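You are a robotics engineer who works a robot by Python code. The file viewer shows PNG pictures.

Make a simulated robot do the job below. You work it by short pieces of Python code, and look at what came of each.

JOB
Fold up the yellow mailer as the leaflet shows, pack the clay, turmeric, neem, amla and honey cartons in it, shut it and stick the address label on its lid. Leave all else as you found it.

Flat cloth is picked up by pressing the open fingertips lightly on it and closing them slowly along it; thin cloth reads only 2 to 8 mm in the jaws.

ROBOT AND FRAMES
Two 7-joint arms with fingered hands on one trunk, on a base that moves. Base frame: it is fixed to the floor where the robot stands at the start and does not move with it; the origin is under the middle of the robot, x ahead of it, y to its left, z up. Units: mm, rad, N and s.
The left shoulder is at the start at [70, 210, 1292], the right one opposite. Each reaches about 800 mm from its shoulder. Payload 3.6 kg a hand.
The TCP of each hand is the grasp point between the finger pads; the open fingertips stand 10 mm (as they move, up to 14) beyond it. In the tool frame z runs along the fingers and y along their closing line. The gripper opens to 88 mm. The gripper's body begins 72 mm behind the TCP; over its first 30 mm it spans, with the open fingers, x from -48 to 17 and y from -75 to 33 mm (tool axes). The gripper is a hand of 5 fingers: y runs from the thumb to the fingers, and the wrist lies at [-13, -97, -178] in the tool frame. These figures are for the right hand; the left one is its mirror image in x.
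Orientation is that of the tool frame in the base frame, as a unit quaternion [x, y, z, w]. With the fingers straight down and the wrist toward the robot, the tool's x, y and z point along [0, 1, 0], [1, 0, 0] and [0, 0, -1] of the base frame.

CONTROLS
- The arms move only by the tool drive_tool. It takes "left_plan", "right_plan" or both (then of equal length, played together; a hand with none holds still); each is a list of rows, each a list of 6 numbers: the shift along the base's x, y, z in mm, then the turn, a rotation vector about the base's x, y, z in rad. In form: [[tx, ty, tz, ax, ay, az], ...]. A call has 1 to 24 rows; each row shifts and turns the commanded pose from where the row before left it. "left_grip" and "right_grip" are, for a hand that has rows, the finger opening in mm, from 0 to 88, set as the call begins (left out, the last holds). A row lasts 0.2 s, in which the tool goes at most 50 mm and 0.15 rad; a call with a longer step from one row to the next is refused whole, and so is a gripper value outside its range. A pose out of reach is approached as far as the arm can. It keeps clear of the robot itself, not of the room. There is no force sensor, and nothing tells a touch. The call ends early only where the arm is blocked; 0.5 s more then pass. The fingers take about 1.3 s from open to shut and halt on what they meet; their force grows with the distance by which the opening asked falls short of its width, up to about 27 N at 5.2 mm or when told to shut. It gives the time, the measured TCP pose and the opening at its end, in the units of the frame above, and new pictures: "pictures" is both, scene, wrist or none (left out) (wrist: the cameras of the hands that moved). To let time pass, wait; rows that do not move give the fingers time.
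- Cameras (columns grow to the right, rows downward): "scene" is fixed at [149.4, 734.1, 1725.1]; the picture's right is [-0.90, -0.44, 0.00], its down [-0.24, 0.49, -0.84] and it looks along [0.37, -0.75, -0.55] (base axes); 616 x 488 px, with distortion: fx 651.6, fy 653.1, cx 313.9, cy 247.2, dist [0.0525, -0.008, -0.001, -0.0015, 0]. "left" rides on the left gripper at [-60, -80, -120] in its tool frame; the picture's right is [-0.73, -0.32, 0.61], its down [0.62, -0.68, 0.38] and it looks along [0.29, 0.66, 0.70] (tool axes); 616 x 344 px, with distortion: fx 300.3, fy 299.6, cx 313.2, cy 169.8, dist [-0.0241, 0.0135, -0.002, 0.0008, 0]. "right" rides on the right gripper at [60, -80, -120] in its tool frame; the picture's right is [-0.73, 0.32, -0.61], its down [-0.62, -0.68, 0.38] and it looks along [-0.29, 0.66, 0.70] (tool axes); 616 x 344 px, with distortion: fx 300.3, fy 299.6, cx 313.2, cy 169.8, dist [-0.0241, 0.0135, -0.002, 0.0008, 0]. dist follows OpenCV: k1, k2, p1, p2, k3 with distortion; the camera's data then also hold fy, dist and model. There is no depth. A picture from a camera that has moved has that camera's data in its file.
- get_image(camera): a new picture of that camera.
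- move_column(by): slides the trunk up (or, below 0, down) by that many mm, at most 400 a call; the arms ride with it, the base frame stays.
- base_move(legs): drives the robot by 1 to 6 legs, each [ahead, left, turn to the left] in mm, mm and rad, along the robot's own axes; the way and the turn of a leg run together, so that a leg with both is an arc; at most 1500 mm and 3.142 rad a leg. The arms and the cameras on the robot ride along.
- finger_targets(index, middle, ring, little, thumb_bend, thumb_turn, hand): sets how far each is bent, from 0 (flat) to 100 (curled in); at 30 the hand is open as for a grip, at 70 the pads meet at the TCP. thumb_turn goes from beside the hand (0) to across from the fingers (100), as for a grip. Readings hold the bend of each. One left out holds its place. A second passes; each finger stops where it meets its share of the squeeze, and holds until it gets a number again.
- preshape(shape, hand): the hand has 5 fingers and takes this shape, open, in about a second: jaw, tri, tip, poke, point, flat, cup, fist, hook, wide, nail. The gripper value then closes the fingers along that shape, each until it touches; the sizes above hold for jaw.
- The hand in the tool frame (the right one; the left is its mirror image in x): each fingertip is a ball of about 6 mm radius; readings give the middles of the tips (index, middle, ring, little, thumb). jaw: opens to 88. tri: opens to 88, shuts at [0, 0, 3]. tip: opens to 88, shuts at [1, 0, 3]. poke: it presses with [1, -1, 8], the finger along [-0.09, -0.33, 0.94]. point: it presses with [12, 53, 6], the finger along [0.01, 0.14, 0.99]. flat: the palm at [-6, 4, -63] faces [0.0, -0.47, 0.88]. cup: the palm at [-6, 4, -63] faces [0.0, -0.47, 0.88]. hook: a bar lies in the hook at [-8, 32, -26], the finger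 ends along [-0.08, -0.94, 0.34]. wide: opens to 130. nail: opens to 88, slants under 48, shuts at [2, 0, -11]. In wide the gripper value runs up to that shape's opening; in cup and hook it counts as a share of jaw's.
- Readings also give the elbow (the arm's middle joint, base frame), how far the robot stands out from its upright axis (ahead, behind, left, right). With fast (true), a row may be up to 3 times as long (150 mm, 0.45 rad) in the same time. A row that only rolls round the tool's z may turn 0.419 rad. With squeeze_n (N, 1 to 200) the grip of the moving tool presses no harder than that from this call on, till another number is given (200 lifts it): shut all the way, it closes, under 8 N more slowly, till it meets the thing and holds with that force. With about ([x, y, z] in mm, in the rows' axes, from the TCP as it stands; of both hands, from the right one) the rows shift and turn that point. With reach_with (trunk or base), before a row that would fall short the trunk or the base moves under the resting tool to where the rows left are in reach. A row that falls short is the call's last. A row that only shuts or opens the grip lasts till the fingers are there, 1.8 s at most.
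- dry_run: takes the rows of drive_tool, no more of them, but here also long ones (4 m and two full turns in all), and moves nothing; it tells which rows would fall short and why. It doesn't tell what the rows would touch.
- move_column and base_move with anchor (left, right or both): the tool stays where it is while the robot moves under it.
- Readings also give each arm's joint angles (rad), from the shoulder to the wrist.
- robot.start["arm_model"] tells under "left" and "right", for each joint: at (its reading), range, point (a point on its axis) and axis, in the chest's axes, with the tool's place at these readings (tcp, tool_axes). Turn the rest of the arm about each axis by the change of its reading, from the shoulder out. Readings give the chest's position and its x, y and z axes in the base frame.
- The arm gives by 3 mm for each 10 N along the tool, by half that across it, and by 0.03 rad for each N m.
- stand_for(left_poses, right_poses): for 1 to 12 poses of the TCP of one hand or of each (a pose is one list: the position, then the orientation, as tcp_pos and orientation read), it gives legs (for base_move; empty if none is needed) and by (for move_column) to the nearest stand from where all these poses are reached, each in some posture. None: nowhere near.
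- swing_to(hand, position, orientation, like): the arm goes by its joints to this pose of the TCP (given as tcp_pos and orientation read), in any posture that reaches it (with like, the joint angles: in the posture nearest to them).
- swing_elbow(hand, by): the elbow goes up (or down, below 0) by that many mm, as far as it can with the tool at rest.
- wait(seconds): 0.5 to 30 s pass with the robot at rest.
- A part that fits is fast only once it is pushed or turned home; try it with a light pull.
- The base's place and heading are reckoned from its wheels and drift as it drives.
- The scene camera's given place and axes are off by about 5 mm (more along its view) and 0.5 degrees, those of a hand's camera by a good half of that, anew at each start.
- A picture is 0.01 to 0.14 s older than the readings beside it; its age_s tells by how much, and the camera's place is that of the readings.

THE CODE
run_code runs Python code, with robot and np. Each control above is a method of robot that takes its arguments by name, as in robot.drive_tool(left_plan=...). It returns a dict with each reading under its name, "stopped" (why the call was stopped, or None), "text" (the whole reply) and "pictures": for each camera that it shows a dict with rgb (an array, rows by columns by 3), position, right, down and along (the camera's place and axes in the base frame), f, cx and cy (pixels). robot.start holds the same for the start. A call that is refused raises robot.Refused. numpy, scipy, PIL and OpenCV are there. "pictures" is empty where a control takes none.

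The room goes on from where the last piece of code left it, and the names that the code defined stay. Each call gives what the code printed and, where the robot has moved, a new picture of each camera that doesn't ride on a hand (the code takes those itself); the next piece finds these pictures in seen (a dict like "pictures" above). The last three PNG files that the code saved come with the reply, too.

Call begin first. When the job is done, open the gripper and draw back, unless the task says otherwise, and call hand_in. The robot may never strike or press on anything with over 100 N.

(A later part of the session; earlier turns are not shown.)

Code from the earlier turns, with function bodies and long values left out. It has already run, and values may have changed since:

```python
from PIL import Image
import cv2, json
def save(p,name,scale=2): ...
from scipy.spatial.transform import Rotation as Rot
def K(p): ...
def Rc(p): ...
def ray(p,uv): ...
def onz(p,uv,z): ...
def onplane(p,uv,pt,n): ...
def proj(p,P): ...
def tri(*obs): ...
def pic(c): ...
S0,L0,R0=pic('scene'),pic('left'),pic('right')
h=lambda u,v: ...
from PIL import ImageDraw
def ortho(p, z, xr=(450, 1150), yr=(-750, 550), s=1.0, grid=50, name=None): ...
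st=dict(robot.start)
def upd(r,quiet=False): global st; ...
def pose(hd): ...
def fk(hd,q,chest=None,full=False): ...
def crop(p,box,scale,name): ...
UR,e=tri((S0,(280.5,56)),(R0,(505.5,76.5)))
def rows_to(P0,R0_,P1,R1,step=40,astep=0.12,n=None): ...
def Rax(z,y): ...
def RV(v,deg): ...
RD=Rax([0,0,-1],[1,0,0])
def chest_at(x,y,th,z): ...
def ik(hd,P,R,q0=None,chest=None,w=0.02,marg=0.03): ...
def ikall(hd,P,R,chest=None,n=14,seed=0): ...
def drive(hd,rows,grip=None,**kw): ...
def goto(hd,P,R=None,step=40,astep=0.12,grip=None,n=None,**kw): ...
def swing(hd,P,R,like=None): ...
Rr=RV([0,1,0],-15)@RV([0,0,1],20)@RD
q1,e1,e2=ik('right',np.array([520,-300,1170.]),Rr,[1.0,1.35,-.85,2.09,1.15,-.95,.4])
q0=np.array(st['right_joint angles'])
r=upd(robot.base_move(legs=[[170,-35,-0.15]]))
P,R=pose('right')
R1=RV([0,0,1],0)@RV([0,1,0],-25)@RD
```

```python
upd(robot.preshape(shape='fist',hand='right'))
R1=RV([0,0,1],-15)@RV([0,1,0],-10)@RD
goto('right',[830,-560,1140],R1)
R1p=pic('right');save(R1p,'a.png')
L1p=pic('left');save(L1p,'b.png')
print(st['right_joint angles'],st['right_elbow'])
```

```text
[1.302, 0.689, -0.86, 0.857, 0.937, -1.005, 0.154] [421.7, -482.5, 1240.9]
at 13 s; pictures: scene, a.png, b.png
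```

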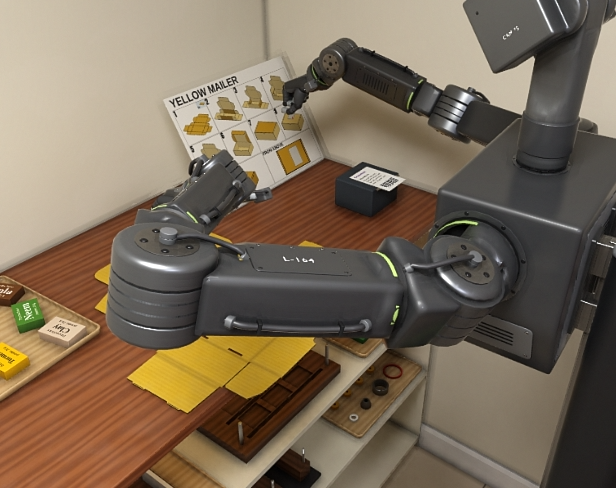

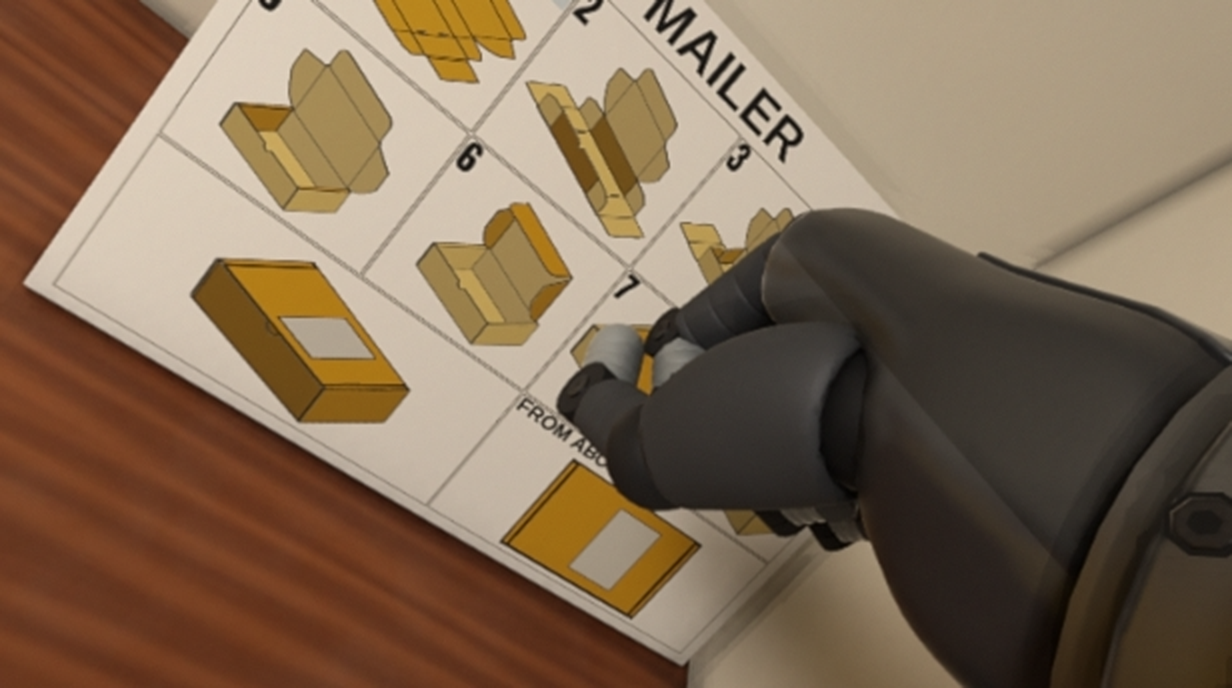

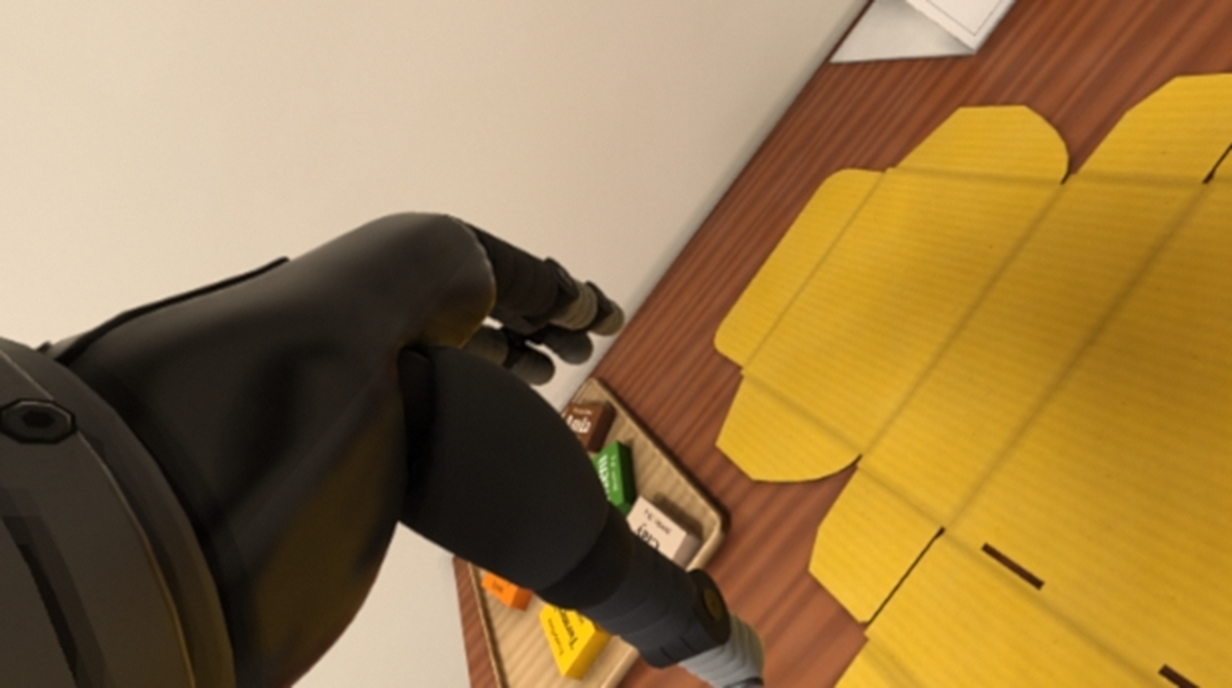

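```python
LLc,e=tri((S0,h(440,437)),(R1p,h(24,285)));print(LLc,e)
LRc=onz(R1p,h(684,664),LLc[2]);print(LRc)
ex=(LRc-LLc)/np.linalg.norm(LRc-LLc); ey=UR-LLc; ey-=ex*(ey@ex); Hh=np.linalg.norm(ey); ey/=Hh;print(ex,ey,Hh)
def planeview(p,O,ex,ey,ur,vr,s,name=None):
    W=int((ur[1]-ur[0])*s);H=int((vr[1]-vr[0])*s)
    U,V=np.meshgrid(ur[0]+np.arange(W)/s,vr[1]-np.arange(H)/s)
    uv=proj(p,np.array(O)+U.reshape(-1,1)*ex+V.reshape(-1,1)*ey).astype(np.float32)
    im=Image.fromarray(cv2.remap(p['rgb'],uv[:,0].reshape(H,W),uv[:,1].reshape(H,W),cv2.INTER_CUBIC))
    if name: im.save(name)
    return im
goto('right',[880,-510,1190],RV([0,0,1],-25)@RV([0,1,0],-20)@RD)
R2p=pic('right');planeview(R2p,LLc,ex,ey,(-10,430),(-10,320),3,'a.png')
goto('right',[830,-620,1190],RV([0,0,1],-45)@RV([0,1,0],-20)@RD)
R3p=pic('right');planeview(R3p,LLc,ex,ey,(-10,430),(-10,320),3,'b.png')
```

```text
[ 943.779 -385.15   925.683] [0.8, 0.8]
[ 858.707 -802.382  925.683]
[-0.2  -0.98  0.  ] [ 0.491 -0.1    0.865] 302.1462979765072
at 15 s; pictures: scene, a.png, b.png
```

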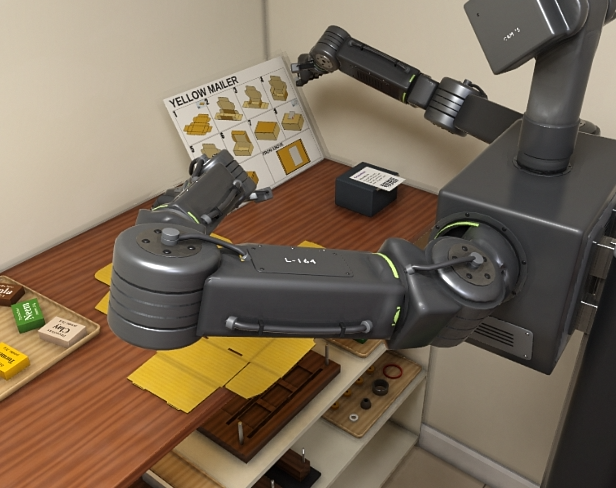

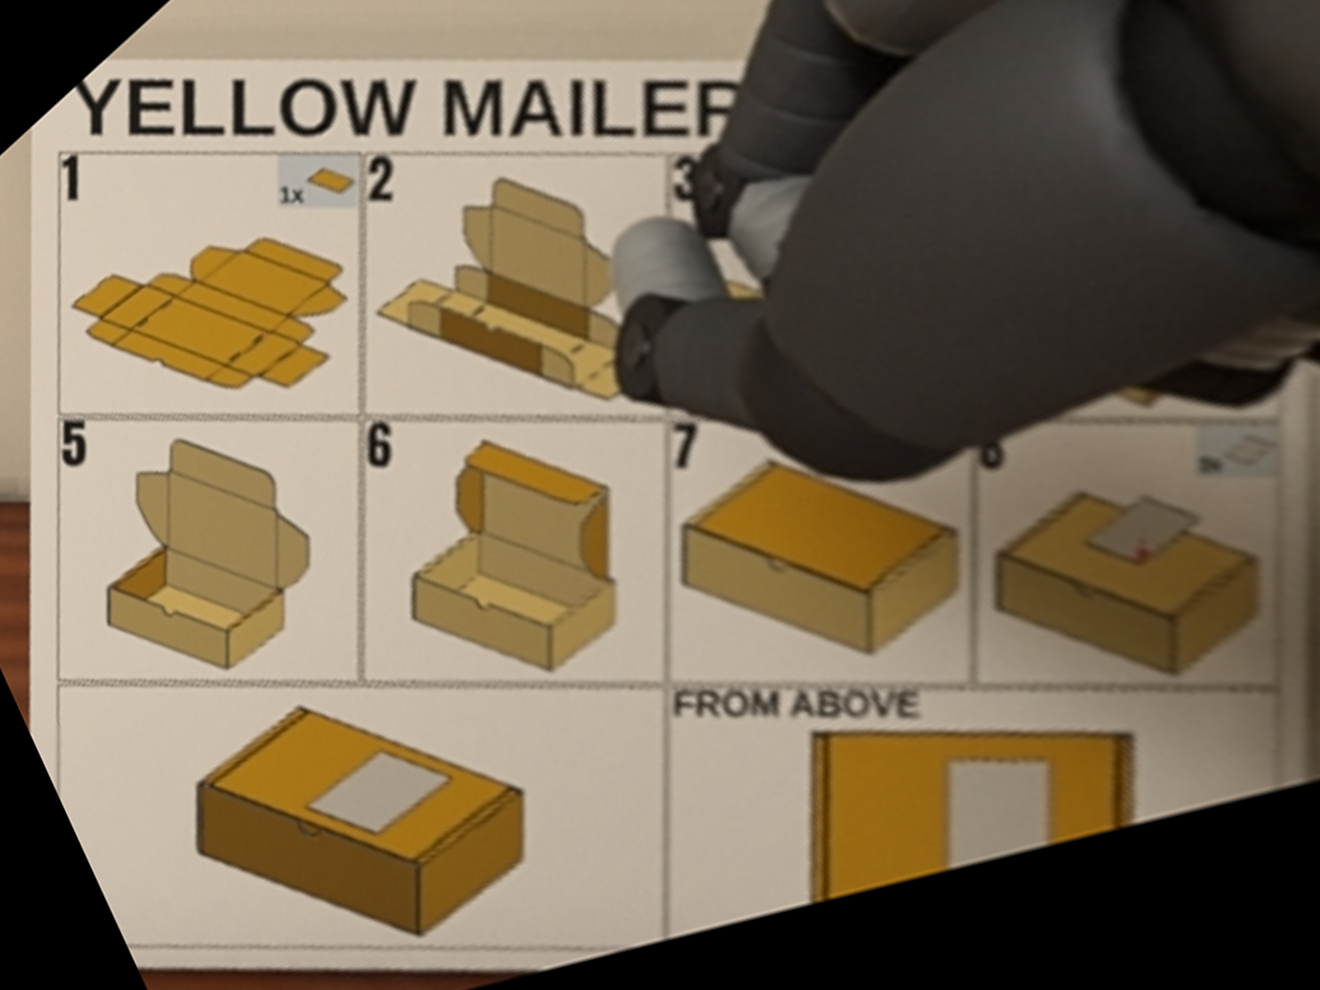

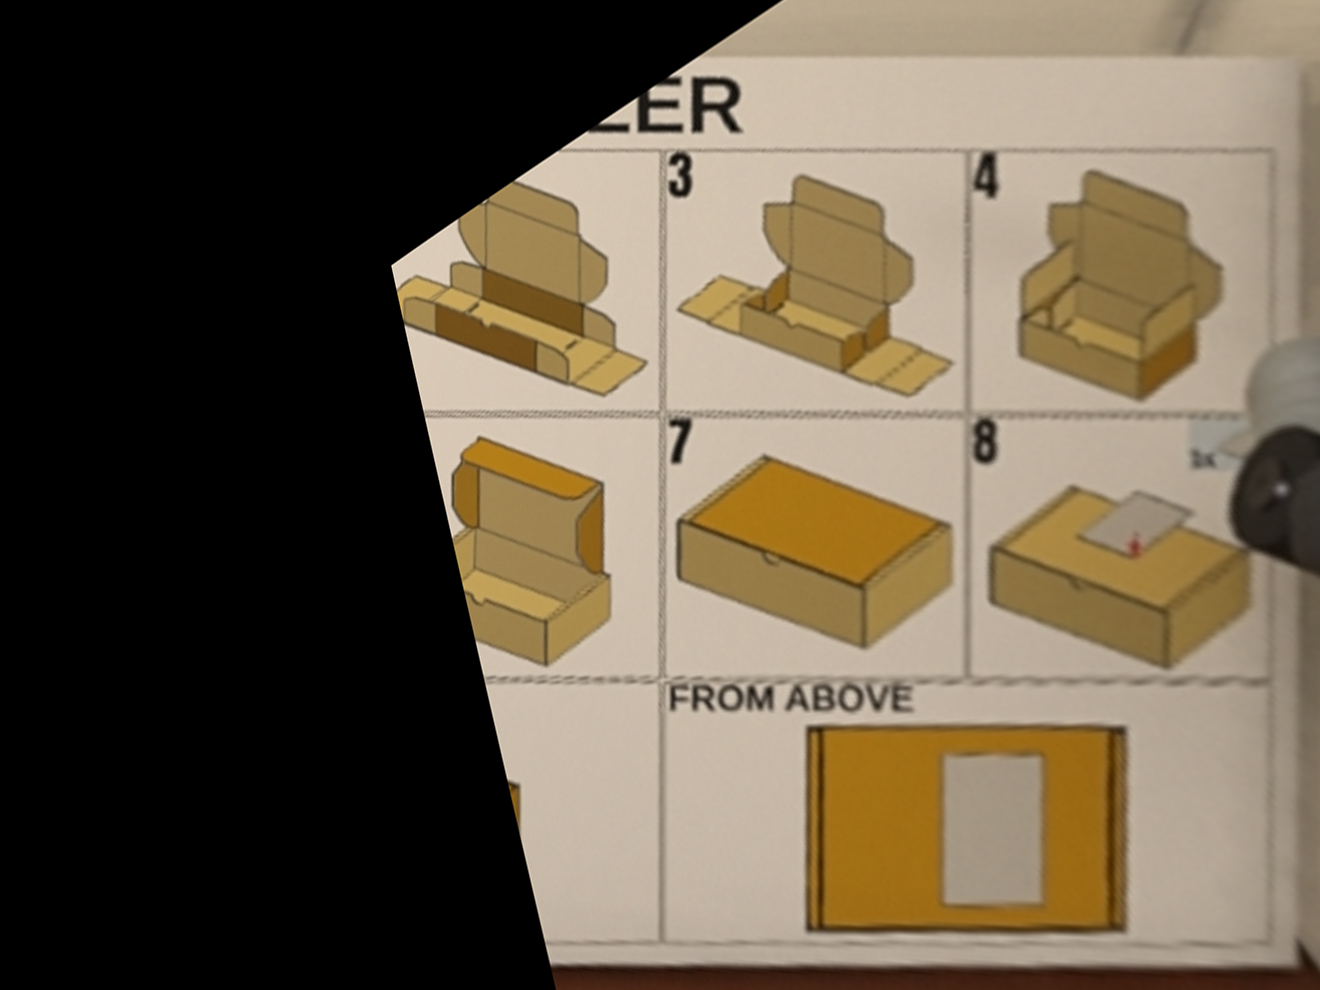

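```python
goto('right',[640,-640,1170],RV([0,0,1],-15)@RV([0,1,0],0)@RD)
D1=pic('right');save(D1,'a.png')
upd(robot.preshape(shape='fist',hand='left'))
goto('left',[850,220,1150],RV([0,0,1],20)@RV([0,1,0],-15)@RD)
T1=pic('left');save(T1,'b.png')
print(st['left_joint angles'],st['right_joint angles'])
```

```text
[1.906, 1.002, -2.012, 1.663, 0.826, -1.101, 1.419] [1.096, 1.269, -0.759, 1.4, 1.267, -1.248, 0.152]
at 21 s; pictures: scene, a.png, b.png
```

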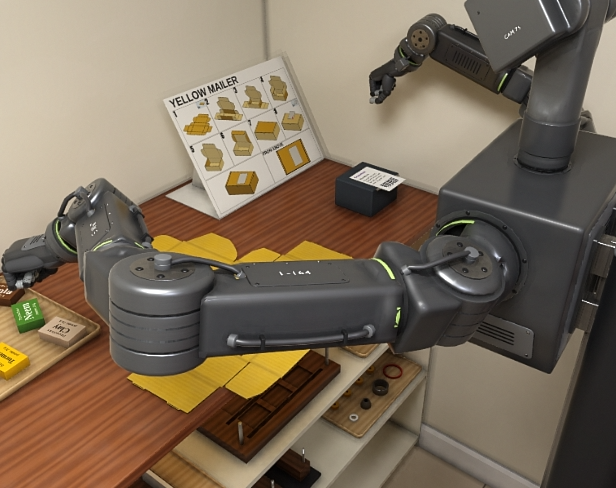

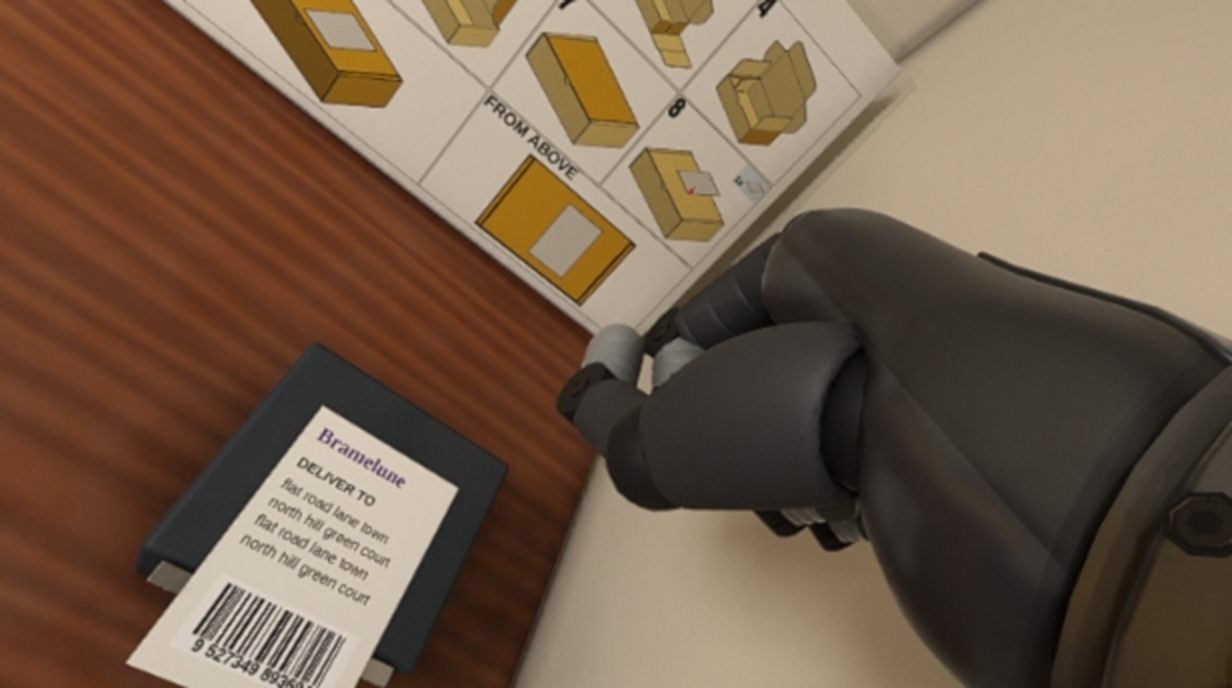

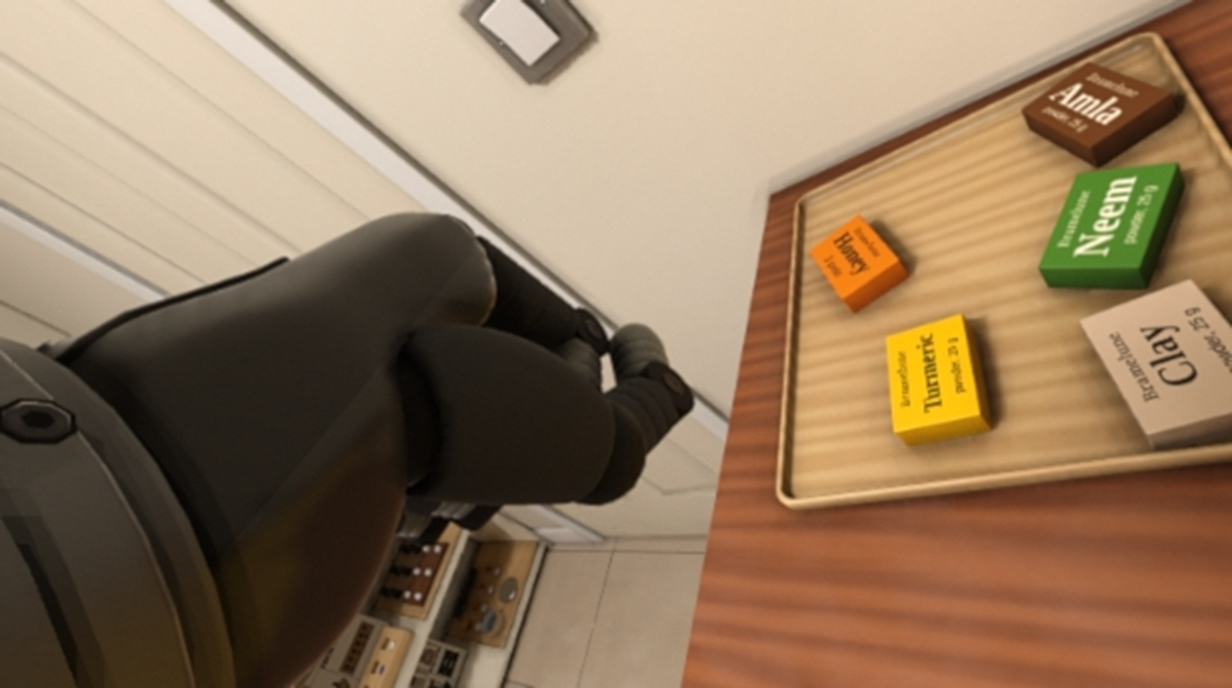

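```python
TH=-0.152
RM=Rot.from_rotvec([0,0,TH]).as_matrix()
goto('left',[720,60,1170],RM@RV([0,0,1],-10)@RD)
goto('right',[660,-300,1170],RM@RV([0,0,1],10)@RD)
Lb=pic('left');Rb=pic('right')
MO=np.array([690,-118,0.])
def M2W(p): return MO+RM@np.array(p,float)
def W2M(p): return RM.T@(np.array(p,float)-MO)
def mview(p,z,ur=(-170,400),vr=(-300,300),s=2,grid=50,name=None):
    im=planeview(p,M2W([0,0,z]),-RM[:,1],RM[:,0],(-vr[1],-vr[0]),ur,s)
    d=ImageDraw.Draw(im,'RGBA');W,H=im.size
    if grid:
        for x in range(int(np.ceil(ur[0]/grid))*grid,int(ur[1])+1,grid):
            v=(ur[1]-x)*s; d.line([(0,v),(W,v)],fill=(0,255,255,70)); d.text((2,v),str(x),fill=(0,255,255,255))
        for y in range(int(np.ceil(vr[0]/grid))*grid,int(vr[1])+1,grid):
            u=(vr[1]-y)*s; d.line([(u,0),(u,H)],fill=(0,255,255,70)); d.text((u+2,2),str(y),fill=(0,255,255,255))
    if name: im.save(name)
    return im
mview(Lb,923,name='a.png');mview(Rb,923,name='b.png');
```

```text
at 25 s; pictures: scene, a.png, b.png
```

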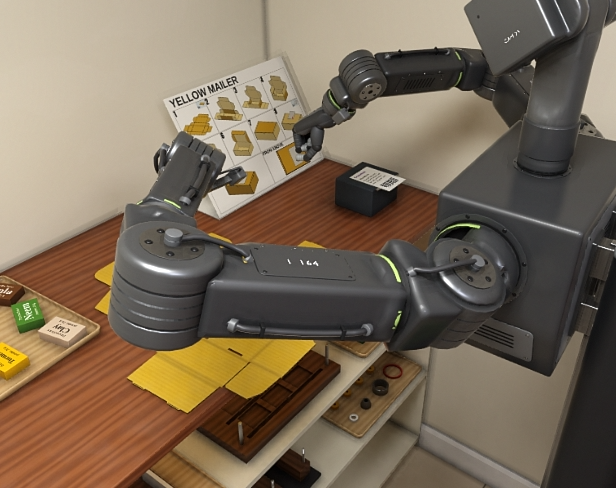

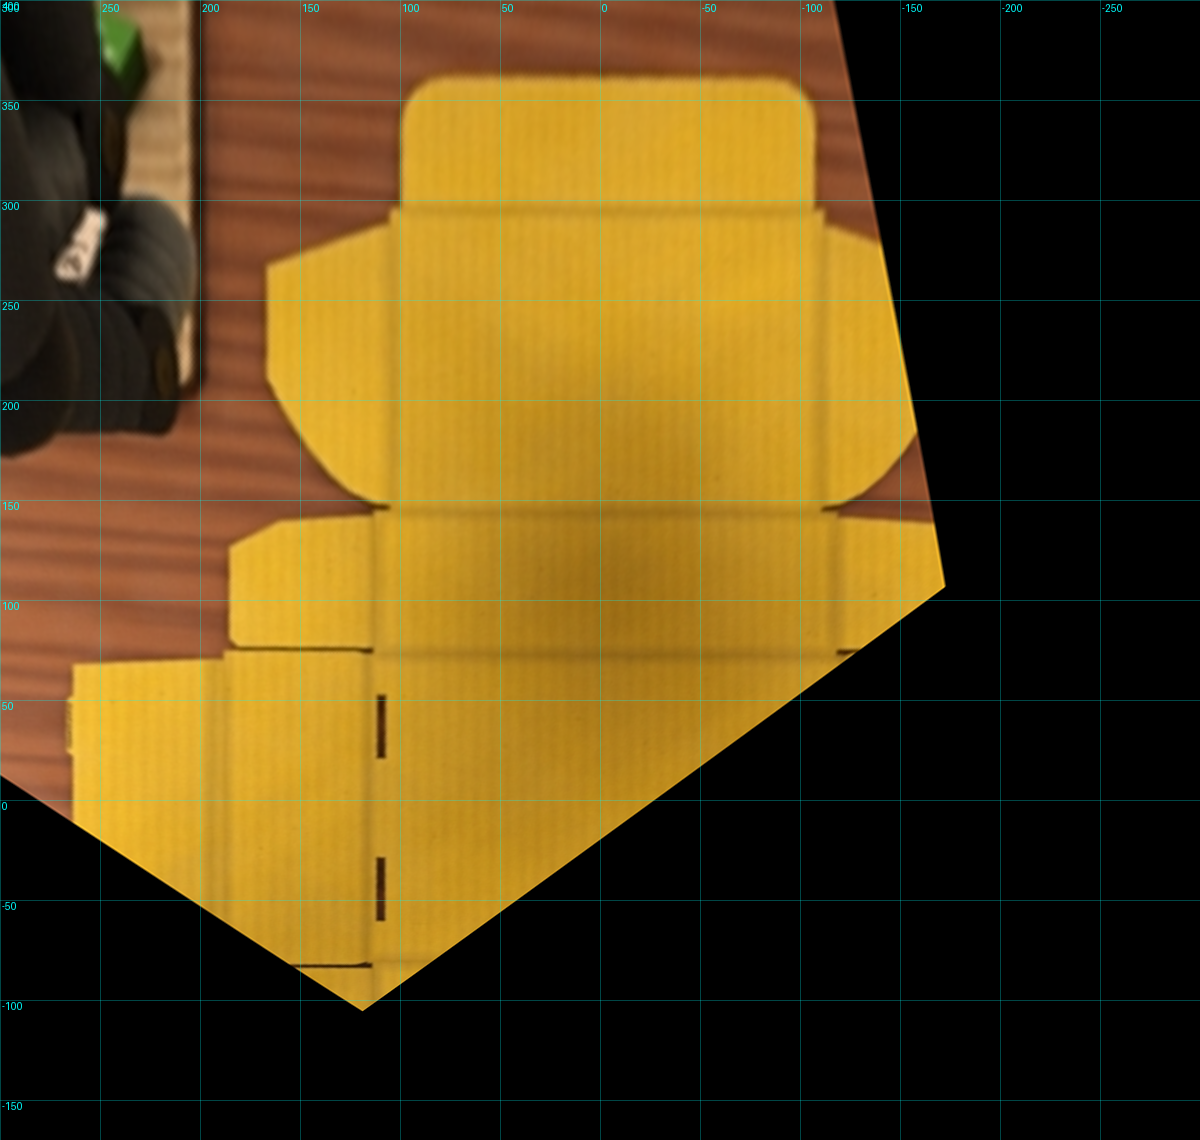

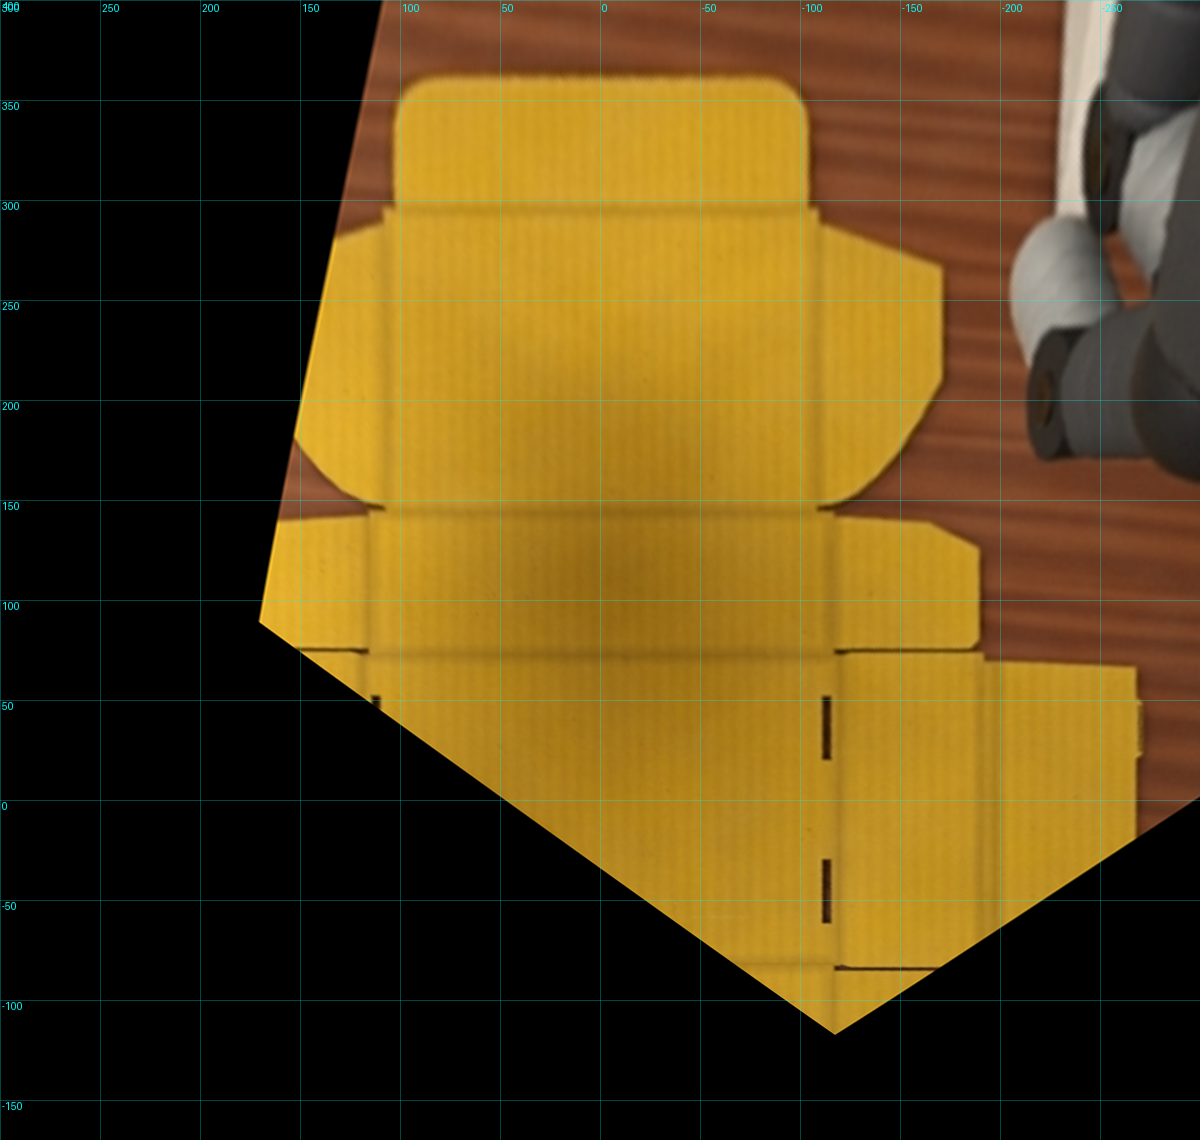

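```python
MO=M2W([-4.5,-1.7,0]);print(MO)
for sh in['flat','point','poke','nail','jaw']:
    upd(robot.preshape(shape=sh,hand='right'));print(sh,st['right_bend'],st['right_fingertips'])
upd(robot.preshape(shape='flat',hand='right'))
upd(robot.preshape(shape='jaw',hand='left'))
def RMt(yaw,pitch=0,roll=0):
    # yaw about z (deg, mailer frame), pitch>0 swings fingers forward/up, roll about the forward axis
    return RM@RV([0,0,1],yaw)@RV([1,0,0],roll)@RV([0,1,0],-pitch)@RD
goto('left',M2W([30,30,1020]),RMt(-75),grip=40)
print(st['left_joint angles'],st['left_fingertips'],st['left_elbow'])
Lb=pic('left');Rb=pic('right');save(Rb,'a.png');save(Lb,'b.png')
```

```text
[ 685.294 -118.999    0.   ]
flat [2.0, 6.0, 9.0, 16.0, 33.0, 10.0] [[9.9, 79.1, -18.8], [-9.1, 82.4, -7.9], [-27.4, 73.1, -12.2], [-47.0, 55.4, -22.8], [36.0, 45.5, -38.9]]
point [28.0, 96.0, 96.0, 95.0, 96.0, 58.0] [[11.0, 50.7, 2.0], [-8.1, -7.5, -43.0], [-21.8, -9.3, -47.5], [-32.1, -9.2, -50.5], [15.7, 28.1, -23.1]]
poke [70.0, 90.0, 93.0, 92.0, 100.0, 94.0] [[2.2, 3.5, 3.6], [-6.9, -2.8, -35.5], [-21.2, -5.7, -44.1], [-31.9, -6.9, -47.4], [9.1, 1.8, -32.8]]
nail [31.0, 93.0, 95.0, 96.0, 35.0, 98.0] [[-0.1, 49.0, 1.9], [-7.2, -3.2, -39.1], [-21.2, -5.6, -46.1], [-30.6, -7.1, -52.2], [0.0, -46.7, 2.0]]
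jaw [31.0, 36.0, 36.0, 44.0, 31.0, 99.0] [[5.4, 50.3, 2.4], [-10.2, 42.9, 3.8], [-24.3, 43.5, 2.5], [-37.0, 38.3, -12.6], [-0.1, -50.6, 0.9]]
[1.524, 0.541, -1.798, 1.47, 1.89, -0.733, -0.567] [[-4.9, 25.9, 4.7], [9.5, 26.4, 2.5], [22.6, 27.1, 1.6], [35.7, 27.8, -10.1], [0.3, -27.0, 1.9]] [559.7, 241.8, 1271.8]
at 35 s; pictures: scene, a.png, b.png
```

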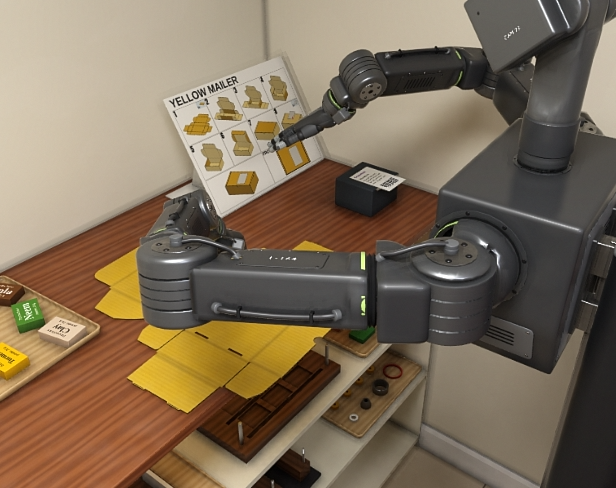

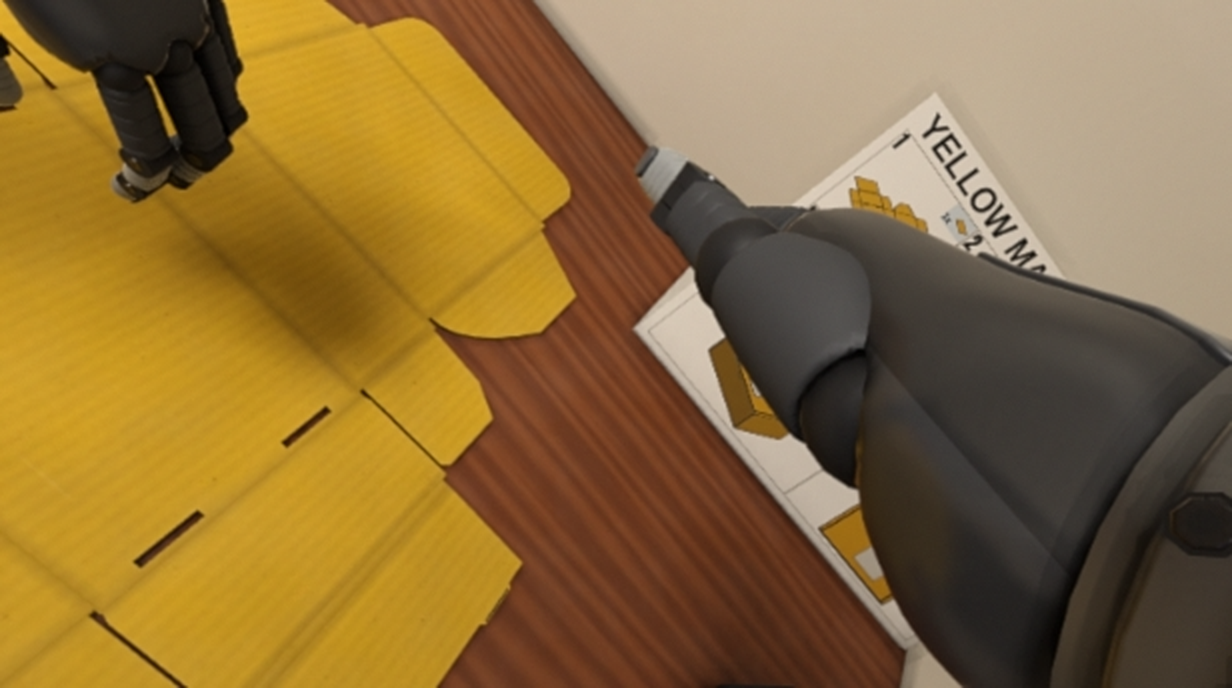

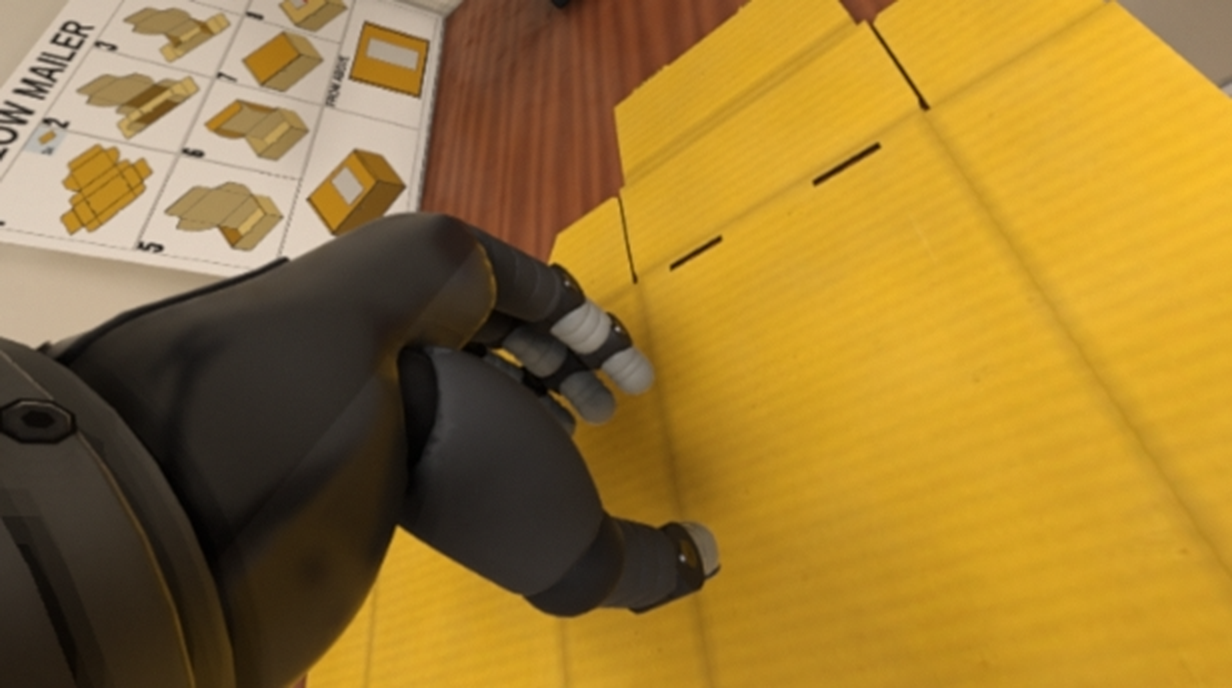

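```python
def tips(hd):
    P,R=pose(hd); return np.array(st[hd+'_fingertips'])@R.T+P
def tipsM(hd): return np.array([W2M(t) for t in tips(hd)])
def step(hd,d,rv=(0,0,0),n=1,**kw): return drive(hd,[list(map(float,np.r_[np.array(d)/n,np.array(rv)/n]))]*n,**kw)
goto('left',M2W([30,30,944]),RMt(-75),step=20)
zc=944
for i in range(9):
    step('left',[0,0,-1.5]);zc-=1.5
    print(zc,st['left_tcp_pos'],tips('left')[:,2]-6,st['left_bend'])
    if st['left_tcp_pos'][2]-zc>2.5:break
```

```text
left off by [-2.2 -1.9 -0.9] 0.003
942.5 [718.4, -95.4, 941.5] [930.807 932.978 933.852 945.526 933.602] [52.0, 52.0, 51.0, 52.0, 51.0, 100.0]
941.0 [720.7, -94.3, 941.4] [930.707 932.878 933.752 945.425 933.502] [52.0, 52.0, 51.0, 52.0, 51.0, 100.0]
939.5 [719.5, -94.7, 940.8] [930.107 932.278 933.152 944.825 932.902] [52.0, 52.0, 51.0, 52.0, 51.0, 100.0]
938.0 [718.9, -96.7, 935.9] [925.207 927.378 928.252 939.925 928.002] [52.0, 52.0, 51.0, 52.0, 51.0, 100.0]
936.5 [718.1, -96.1, 935.7] [925.007 927.178 928.052 939.726 927.802] [52.0, 52.0, 51.0, 52.0, 51.0, 100.0]
935.0 [719.2, -94.4, 934.0] [923.307 925.478 926.352 938.026 926.102] [52.0, 52.0, 51.0, 52.0, 51.0, 100.0]
933.5 [719.1, -94.6, 933.5] [922.807 924.978 925.852 937.526 925.602] [52.0, 52.0, 51.0, 52.0, 51.0, 100.0]
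932.0 [719.2, -94.7, 933.9] [923.252 924.452 926.352 938.052 925.946] [52.0, 52.0, 51.0, 52.0, 51.0, 100.0]
930.5 [719.0, -94.7, 933.6] [924.548 924.876 926.203 937.929 925.536] [52.0, 52.0, 51.0, 52.0, 51.0, 100.0]
at 41 s; pictures: scene
```

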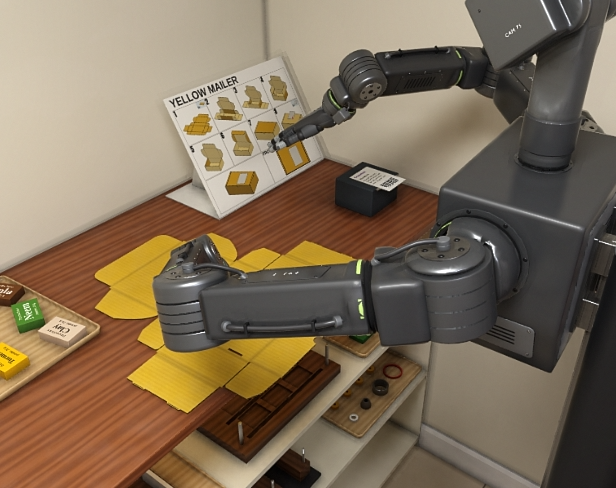

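```python
ZC=923.0
print('table edge M',W2M([463.3,-722.6,0]),W2M([628.4,82.4,0]))
# commanded pose tracking
cmd={'left':(M2W([30,30,930.5])+np.array([-1,-1,0]),RMt(-75)),'right':pose('right')}
def _acc(hd,rows):
    P,R=cmd[hd]
    for r in rows: P=P+np.array(r[:3]); R=Rot.from_rotvec(r[3:]).as_matrix()@R
    cmd[hd]=(P,R)
def sync(hd=None):
    for k in([hd] if hd else['left','right']): cmd[k]=pose(k)
def drive2(plans,grips={},**kw):
    n=len(next(iter(plans.values())));r=None
    for i in range(0,n,24):
        a={k+'_plan':v[i:i+24] for k,v in plans.items()}
        if i==0:a.update({k+'_grip':g for k,g in grips.items() if g is not None})
        r=upd(robot.drive_tool(**a,**kw))
        for k,v in plans.items():_acc(k,v[i:i+24])
        bad=False
        for k in plans:
            e=pose(k)[0]-cmd[k][0]; an=np.linalg.norm(Rot.from_matrix(pose(k)[1]@cmd[k][1].T).as_rotvec())
            if np.linalg.norm(e)>4 or an>.04: print(k,'off cmd by (M)',(RM.T@e).round(1),round(an,3))
            if np.linalg.norm(e)>15 or an>.15: bad=True
        if r.get('stopped') or bad:
            print(r['text'][:600]); 
            for k in plans: sync(k)
            raise RuntimeError('move stopped')
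    return r
def drive(hd,rows,grip=None,**kw): return drive2({hd:rows},{hd:grip},**kw)
def path_rows(hd,wps,step=40,astep=.12):
    P,R=cmd[hd];rows=[]
    for Pn,Rn in wps:
        if Rn is None:Rn=R
        rows+=rows_to(P,R,Pn,Rn,step,astep);P,R=np.array(Pn,float),Rn
    return rows
def path(hd,wps,step=40,astep=.12,grip=None,**kw): return drive(hd,path_rows(hd,wps,step,astep),grip,**kw)
def goto(hd,P,R=None,step=40,astep=.12,grip=None,**kw): return path(hd,[(P,R)],step,astep,grip,**kw)
def dry(hd,wps):
    P,R=cmd[hd];rows=[]
    for Pn,Rn in wps:
        if Rn is None:Rn=R
        rows+=rows_to(P,R,Pn,Rn,n=1);P,R=np.array(Pn,float),Rn
    t=robot.dry_run(**{hd+'_plan':rows})['text'];print(t.split('\n')[0]);return 'every row is in reach' in t
def swing(hd,P,R,like=None):
    a=dict(hand=hd,position=list(map(float,P)),orientation=list(map(float,Rot.from_matrix(R).as_quat())))
    if like is not None:a['like']=list(map(float,like))
    r=upd(robot.swing_to(**a));cmd[hd]=(np.array(P,float),R);return r
def at(pM,R,off): return (M2W(pM)-R@np.array(off,float),R)   # pose putting the tool point off at pM
# blank model
def T_(R=np.eye(3),t=(0,0,0)):
    T=np.eye(4);T[:3,:3]=R;T[:3,3]=t;return T
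def hinge(pt,ax,deg):
    R=RV(ax,deg);pt=np.array(pt,float);return T_(R,pt-R@pt)
A0=dict(F=0,B=0,L=0,T=0,WL=0,WR=0,FL=0,FR=0,BL=0,BR=0,SL=0,SR=0,IL=0,IR=0)
def model(A):
    A={**A0,**A};out={}
    def add(n,T,pl): out[n]=(np.c_[np.array(pl,float),np.zeros(len(pl)),np.ones(len(pl))]@T.T)[:,:3]+[0,0,ZC]
    add('base',np.eye(4),[(77,118),(77,-118),(-77,-118),(-77,118)])
    TF=hinge([-77,0,0],[0,1,0],A['F']);add('F',TF,[(-77,116),(-77,-116),(-148,-116),(-148,116)])
    TB=hinge([77,0,0],[0,-1,0],A['B']);add('B',TB,[(77,116),(77,-116),(148,-116),(148,116)])
    TL=TB@hinge([148,0,0],[0,-1,0],A['L']);add('L',TL,[(148,108),(148,-108),(300,-108),(300,108)])
    add('T',TL@hinge([300,0,0],[0,-1,0],A['T']),[(300,103.5),(300,-103.5),(348,-103.5),(361,-98),(366,-86),(366,86),(361,98),(348,103.5)])
    for s,n in[(1,'L'),(-1,'R')]:
        add('W'+n,TL@hinge([0,108*s,0],[s,0,0],A['W'+n]),[(151,108*s),(157,125*s),(180,148*s),(215,169*s),(272,169*s),(293,108*s)])
        for k,T,d in[('F',TF,-1),('B',TB,1)]:
            add(k+n,T@hinge([0,116*s,0],[s,0,0],A[k+n]),[(80*d,116*s),(80*d,183*s),(85*d,187.5*s),(131*d,187.5*s),(144*d,163*s),(147*d,116*s)])
        TS=hinge([0,118*s,0],[s,0,0],A['S'+n]);add('S'+n,TS,[(78.5,118*s),(78.5,189*s),(-78.5,189*s),(-78.5,118*s)])
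        TI=TS@hinge([0,189*s,0],[s,0,0],A['I'+n]/2)@hinge([0,196*s,0],[s,0,0],A['I'+n]/2)
        add('I'+n,TI,[(74,196*s),(72,266*s),(-72,266*s),(-74,196*s)])
    return out
def overlay(p,A,name=None,scale=2,extra=None):
    im=Image.fromarray(p['rgb']).resize((p['rgb'].shape[1]*scale,p['rgb'].shape[0]*scale),Image.LANCZOS);d=ImageDraw.Draw(im,'RGBA')
    for n,pl in (model(A).items() if A is not None else []):
        for i in range(len(pl)):
            seg=np.linspace(pl[i],pl[(i+1)%len(pl)],8); uv=proj(p,[M2W(x) for x in seg])
            for a,b in zip(uv[:-1],uv[1:]):
                if a[0]>-5e3 and b[0]>-5e3:d.line([tuple((a+.5)*scale),tuple((b+.5)*scale)],fill=(0,80,255,170))
    for x in(extra if extra is not None else[]):
        a=(proj(p,M2W(x))[0]+.5)*scale;d.ellipse([a[0]-3,a[1]-3,a[0]+3,a[1]+3],fill=(255,0,0,255))
    if name:im.save(name)
    return im
ANG={}
def look(A='cur',cams=('left','right')):
    global PL,PR,PS
    if A=='cur':A=ANG
    if 'left' in cams:PL=pic('left');overlay(PL,A,'left.png')
    if 'right' in cams:PR=pic('right');overlay(PR,A,'right.png')
    if 'scene' in cams:PS=pic('scene');overlay(PS,A,'scene.png')
print(st['right_fingertips'])
FLAT_R=np.array(st['right_fingertips'])
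Rf=RMt(35)
wps=[at([-190,-60,1050],Rf,FLAT_R[1]),at([-190,-60,892],Rf,FLAT_R[1]),at([-128,-40,892],Rf,FLAT_R[1]),at([-100,-40,975],Rf,FLAT_R[1]),at([-40,-40,975],Rf,FLAT_R[1])]
if dry('right',wps): path('right',wps[:1])
look()
print(tipsM('right'),st['right_joint angles'],st['right_elbow'])
```

```text
table edge M [-128.04  -630.255    0.   ] [-86.733 190.462   0.   ]
[[9.2, 77.3, -15.9], [-9.0, 89.1, -16.0], [-27.9, 82.3, -20.1], [-46.4, 62.6, -29.9], [33.7, 48.0, -39.3]]
right hand would fall short: row 1, 2, 3 (row 1: joint 4 at its end (1 is at the shoulder); short by 162.0 mm and 0.227 rad; another posture of the arm reaches the last pose; with reach_with the robot looks for a place from which the rows are in reach)
[[  76.798 -161.023 1186.705]
 [  91.535 -176.938 1186.762]
 [  88.073 -196.727 1190.845]
 [  71.842 -218.334 1200.646]
 [  43.779 -141.92  1210.181]] [1.728, 0.963, -1.578, 2.037, 1.185, -1.246, 0.974] [362.6, -528.3, 1326.3]
at 41 s; pictures: scene, left.png, right.png
```

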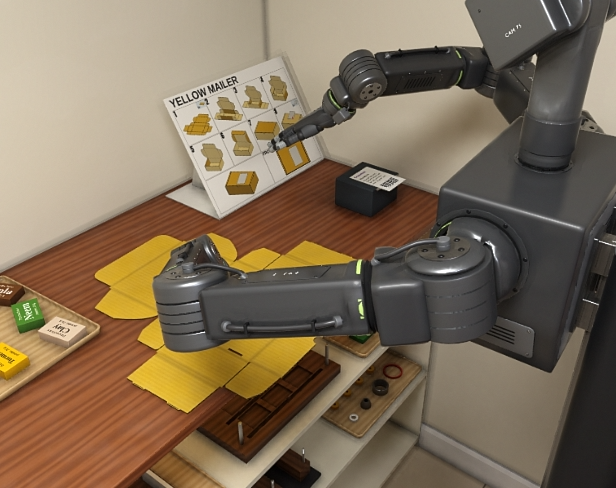

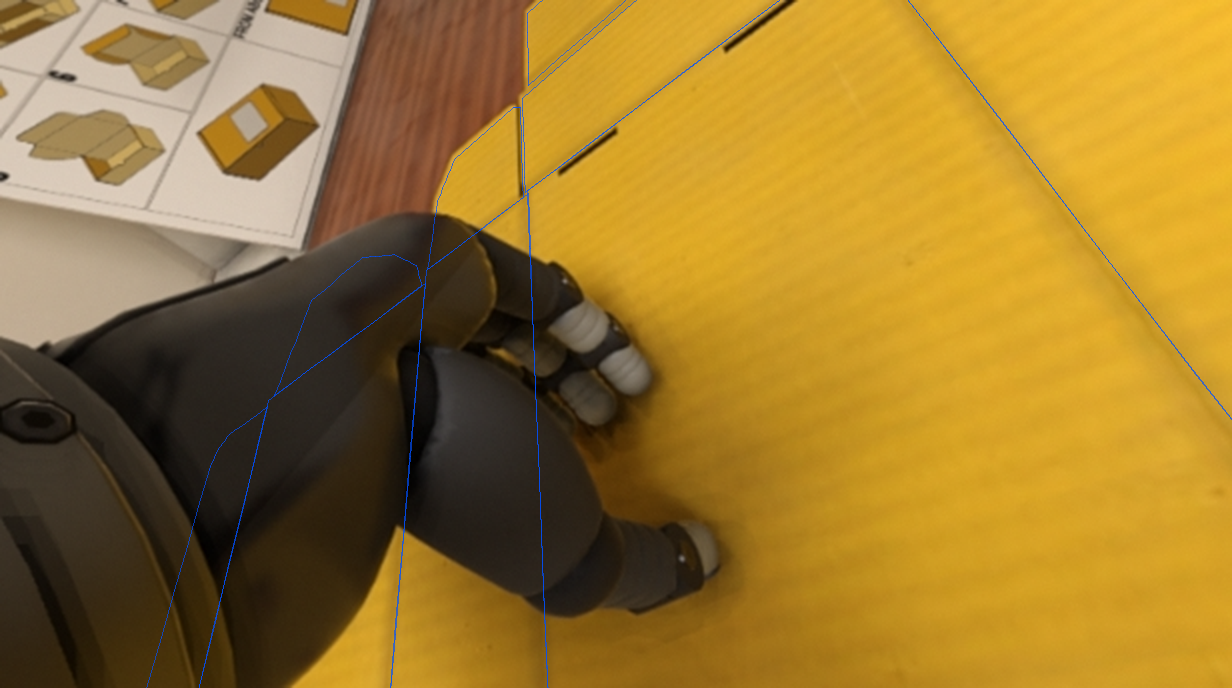

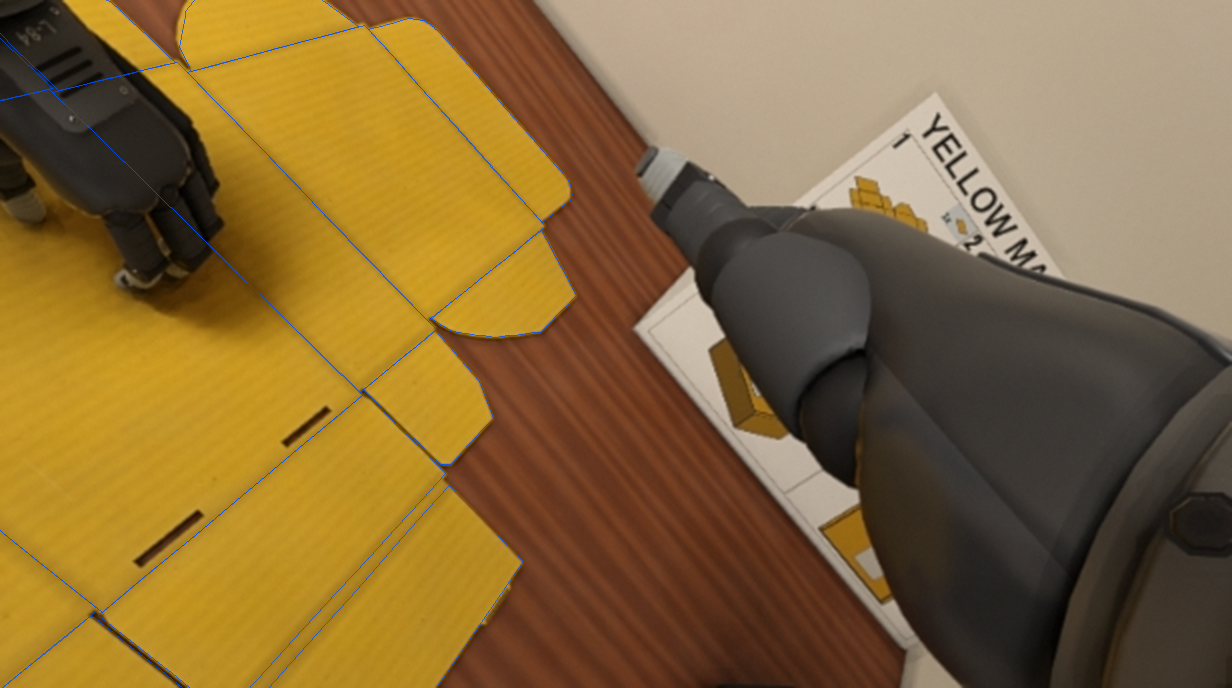

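```python
def ikpath(hd,wps,q0=None,chest=None,verbose=True):
    q=np.array(st[hd+'_joint angles'] if q0 is None else q0);out=[]
    for P,R in wps:
        q,e1,e2=ik(hd,P,R,q,chest,w=0.01);pts=fk(hd,q,chest,True)[2]
        if verbose:print(q.round(2),'err',round(e1,1),round(e2,3),'elbowM',W2M(pts[3]).round(),'wristM',W2M(pts[5]).round())
        out.append((q,e1,e2))
    return out
for yaw in(35,55):
    Rf=RMt(yaw)
    wps=[at([-60,-130,1040],Rf,FLAT_R[1]),at([-180,-60,965],Rf,FLAT_R[1]),at([-180,-60,892],Rf,FLAT_R[1]),at([-128,-30,892],Rf,FLAT_R[1]),at([-100,-30,975],Rf,FLAT_R[1]),at([-40,-30,975],Rf,FLAT_R[1])]
    ikpath('right',wps);dry('right',wps)
print(W2M(st['chest position']))
```

```text
[ 1.42  1.25 -1.8   2.44  0.77 -0.87  0.84] err 0.0 0.0 elbowM [-331. -498. 1270.] wristM [-210. -240. 1202.]
[ 0.79  0.98 -1.7   2.48  0.17 -1.11  1.11] err 31.3 0.057 elbowM [-317. -455. 1158.] wristM [-301. -168. 1105.]
[ 0.64  0.96 -1.75  2.39 -0.11 -1.07  1.19] err 0.0 0.0 elbowM [-339. -451. 1133.] wristM [-330. -170. 1054.]
[ 0.74  0.83 -1.7   2.26  0.07 -1.07  1.14] err 0.0 0.0 elbowM [-301. -423. 1125.] wristM [-278. -140. 1054.]
[ 0.93  0.86 -1.6   2.41  0.36 -1.19  1.07] err 0.0 0.0 elbowM [-275. -430. 1164.] wristM [-250. -140. 1137.]
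[ 1.02  0.83 -1.56  2.23  0.51 -1.07  0.97] err 0.0 0.0 elbowM [-258. -422. 1176.] wristM [-190. -140. 1137.]
right hand would fall short: row 2, 3 (row 2: joint 4 at its end (1 is at the shoulder); short by 120.0 mm and 0.0 rad; another posture of the arm reaches the last pose; with reach_with the robot looks for a place from which the rows are in reach)
[ 1.46  1.29 -1.79  2.25  1.31 -0.69  0.04] err 0.0 0.0 elbowM [-343. -503. 1277.] wristM [-164. -284. 1202.]
[ 0.92  1.18 -1.71  2.48  0.47 -0.77  0.63] err 6.6 0.022 elbowM [-341. -489. 1207.] wristM [-275. -217. 1122.]
[ 0.74  1.1  -1.72  2.31  0.22 -0.69  0.71] err 0.0 0.0 elbowM [-344. -476. 1171.] wristM [-284. -214. 1054.]
[ 0.86  0.95 -1.71  2.18  0.4  -0.7   0.66] err 0.0 0.0 elbowM [-302. -448. 1161.] wristM [-232. -184. 1054.]
[ 1.08  1.   -1.65  2.3   0.7  -0.82  0.56] err 0.0 0.0 elbowM [-286. -457. 1203.] wristM [-204. -184. 1137.]
[ 1.16  0.92 -1.64  2.1   0.9  -0.74  0.4 ] err 0.0 0.0 elbowM [-262. -442. 1210.] wristM [-144. -184. 1137.]
right hand would fall short: row 2 (row 2: joint 4 at its end (1 is at the shoulder); short by 10.0 mm and 0.0 rad; another posture of the arm reaches the last pose; with reach_with the robot looks for a place from which the rows are in reach)
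[-520.78    -8.048 1295.5  ]
at 41 s; pictures: scene
```

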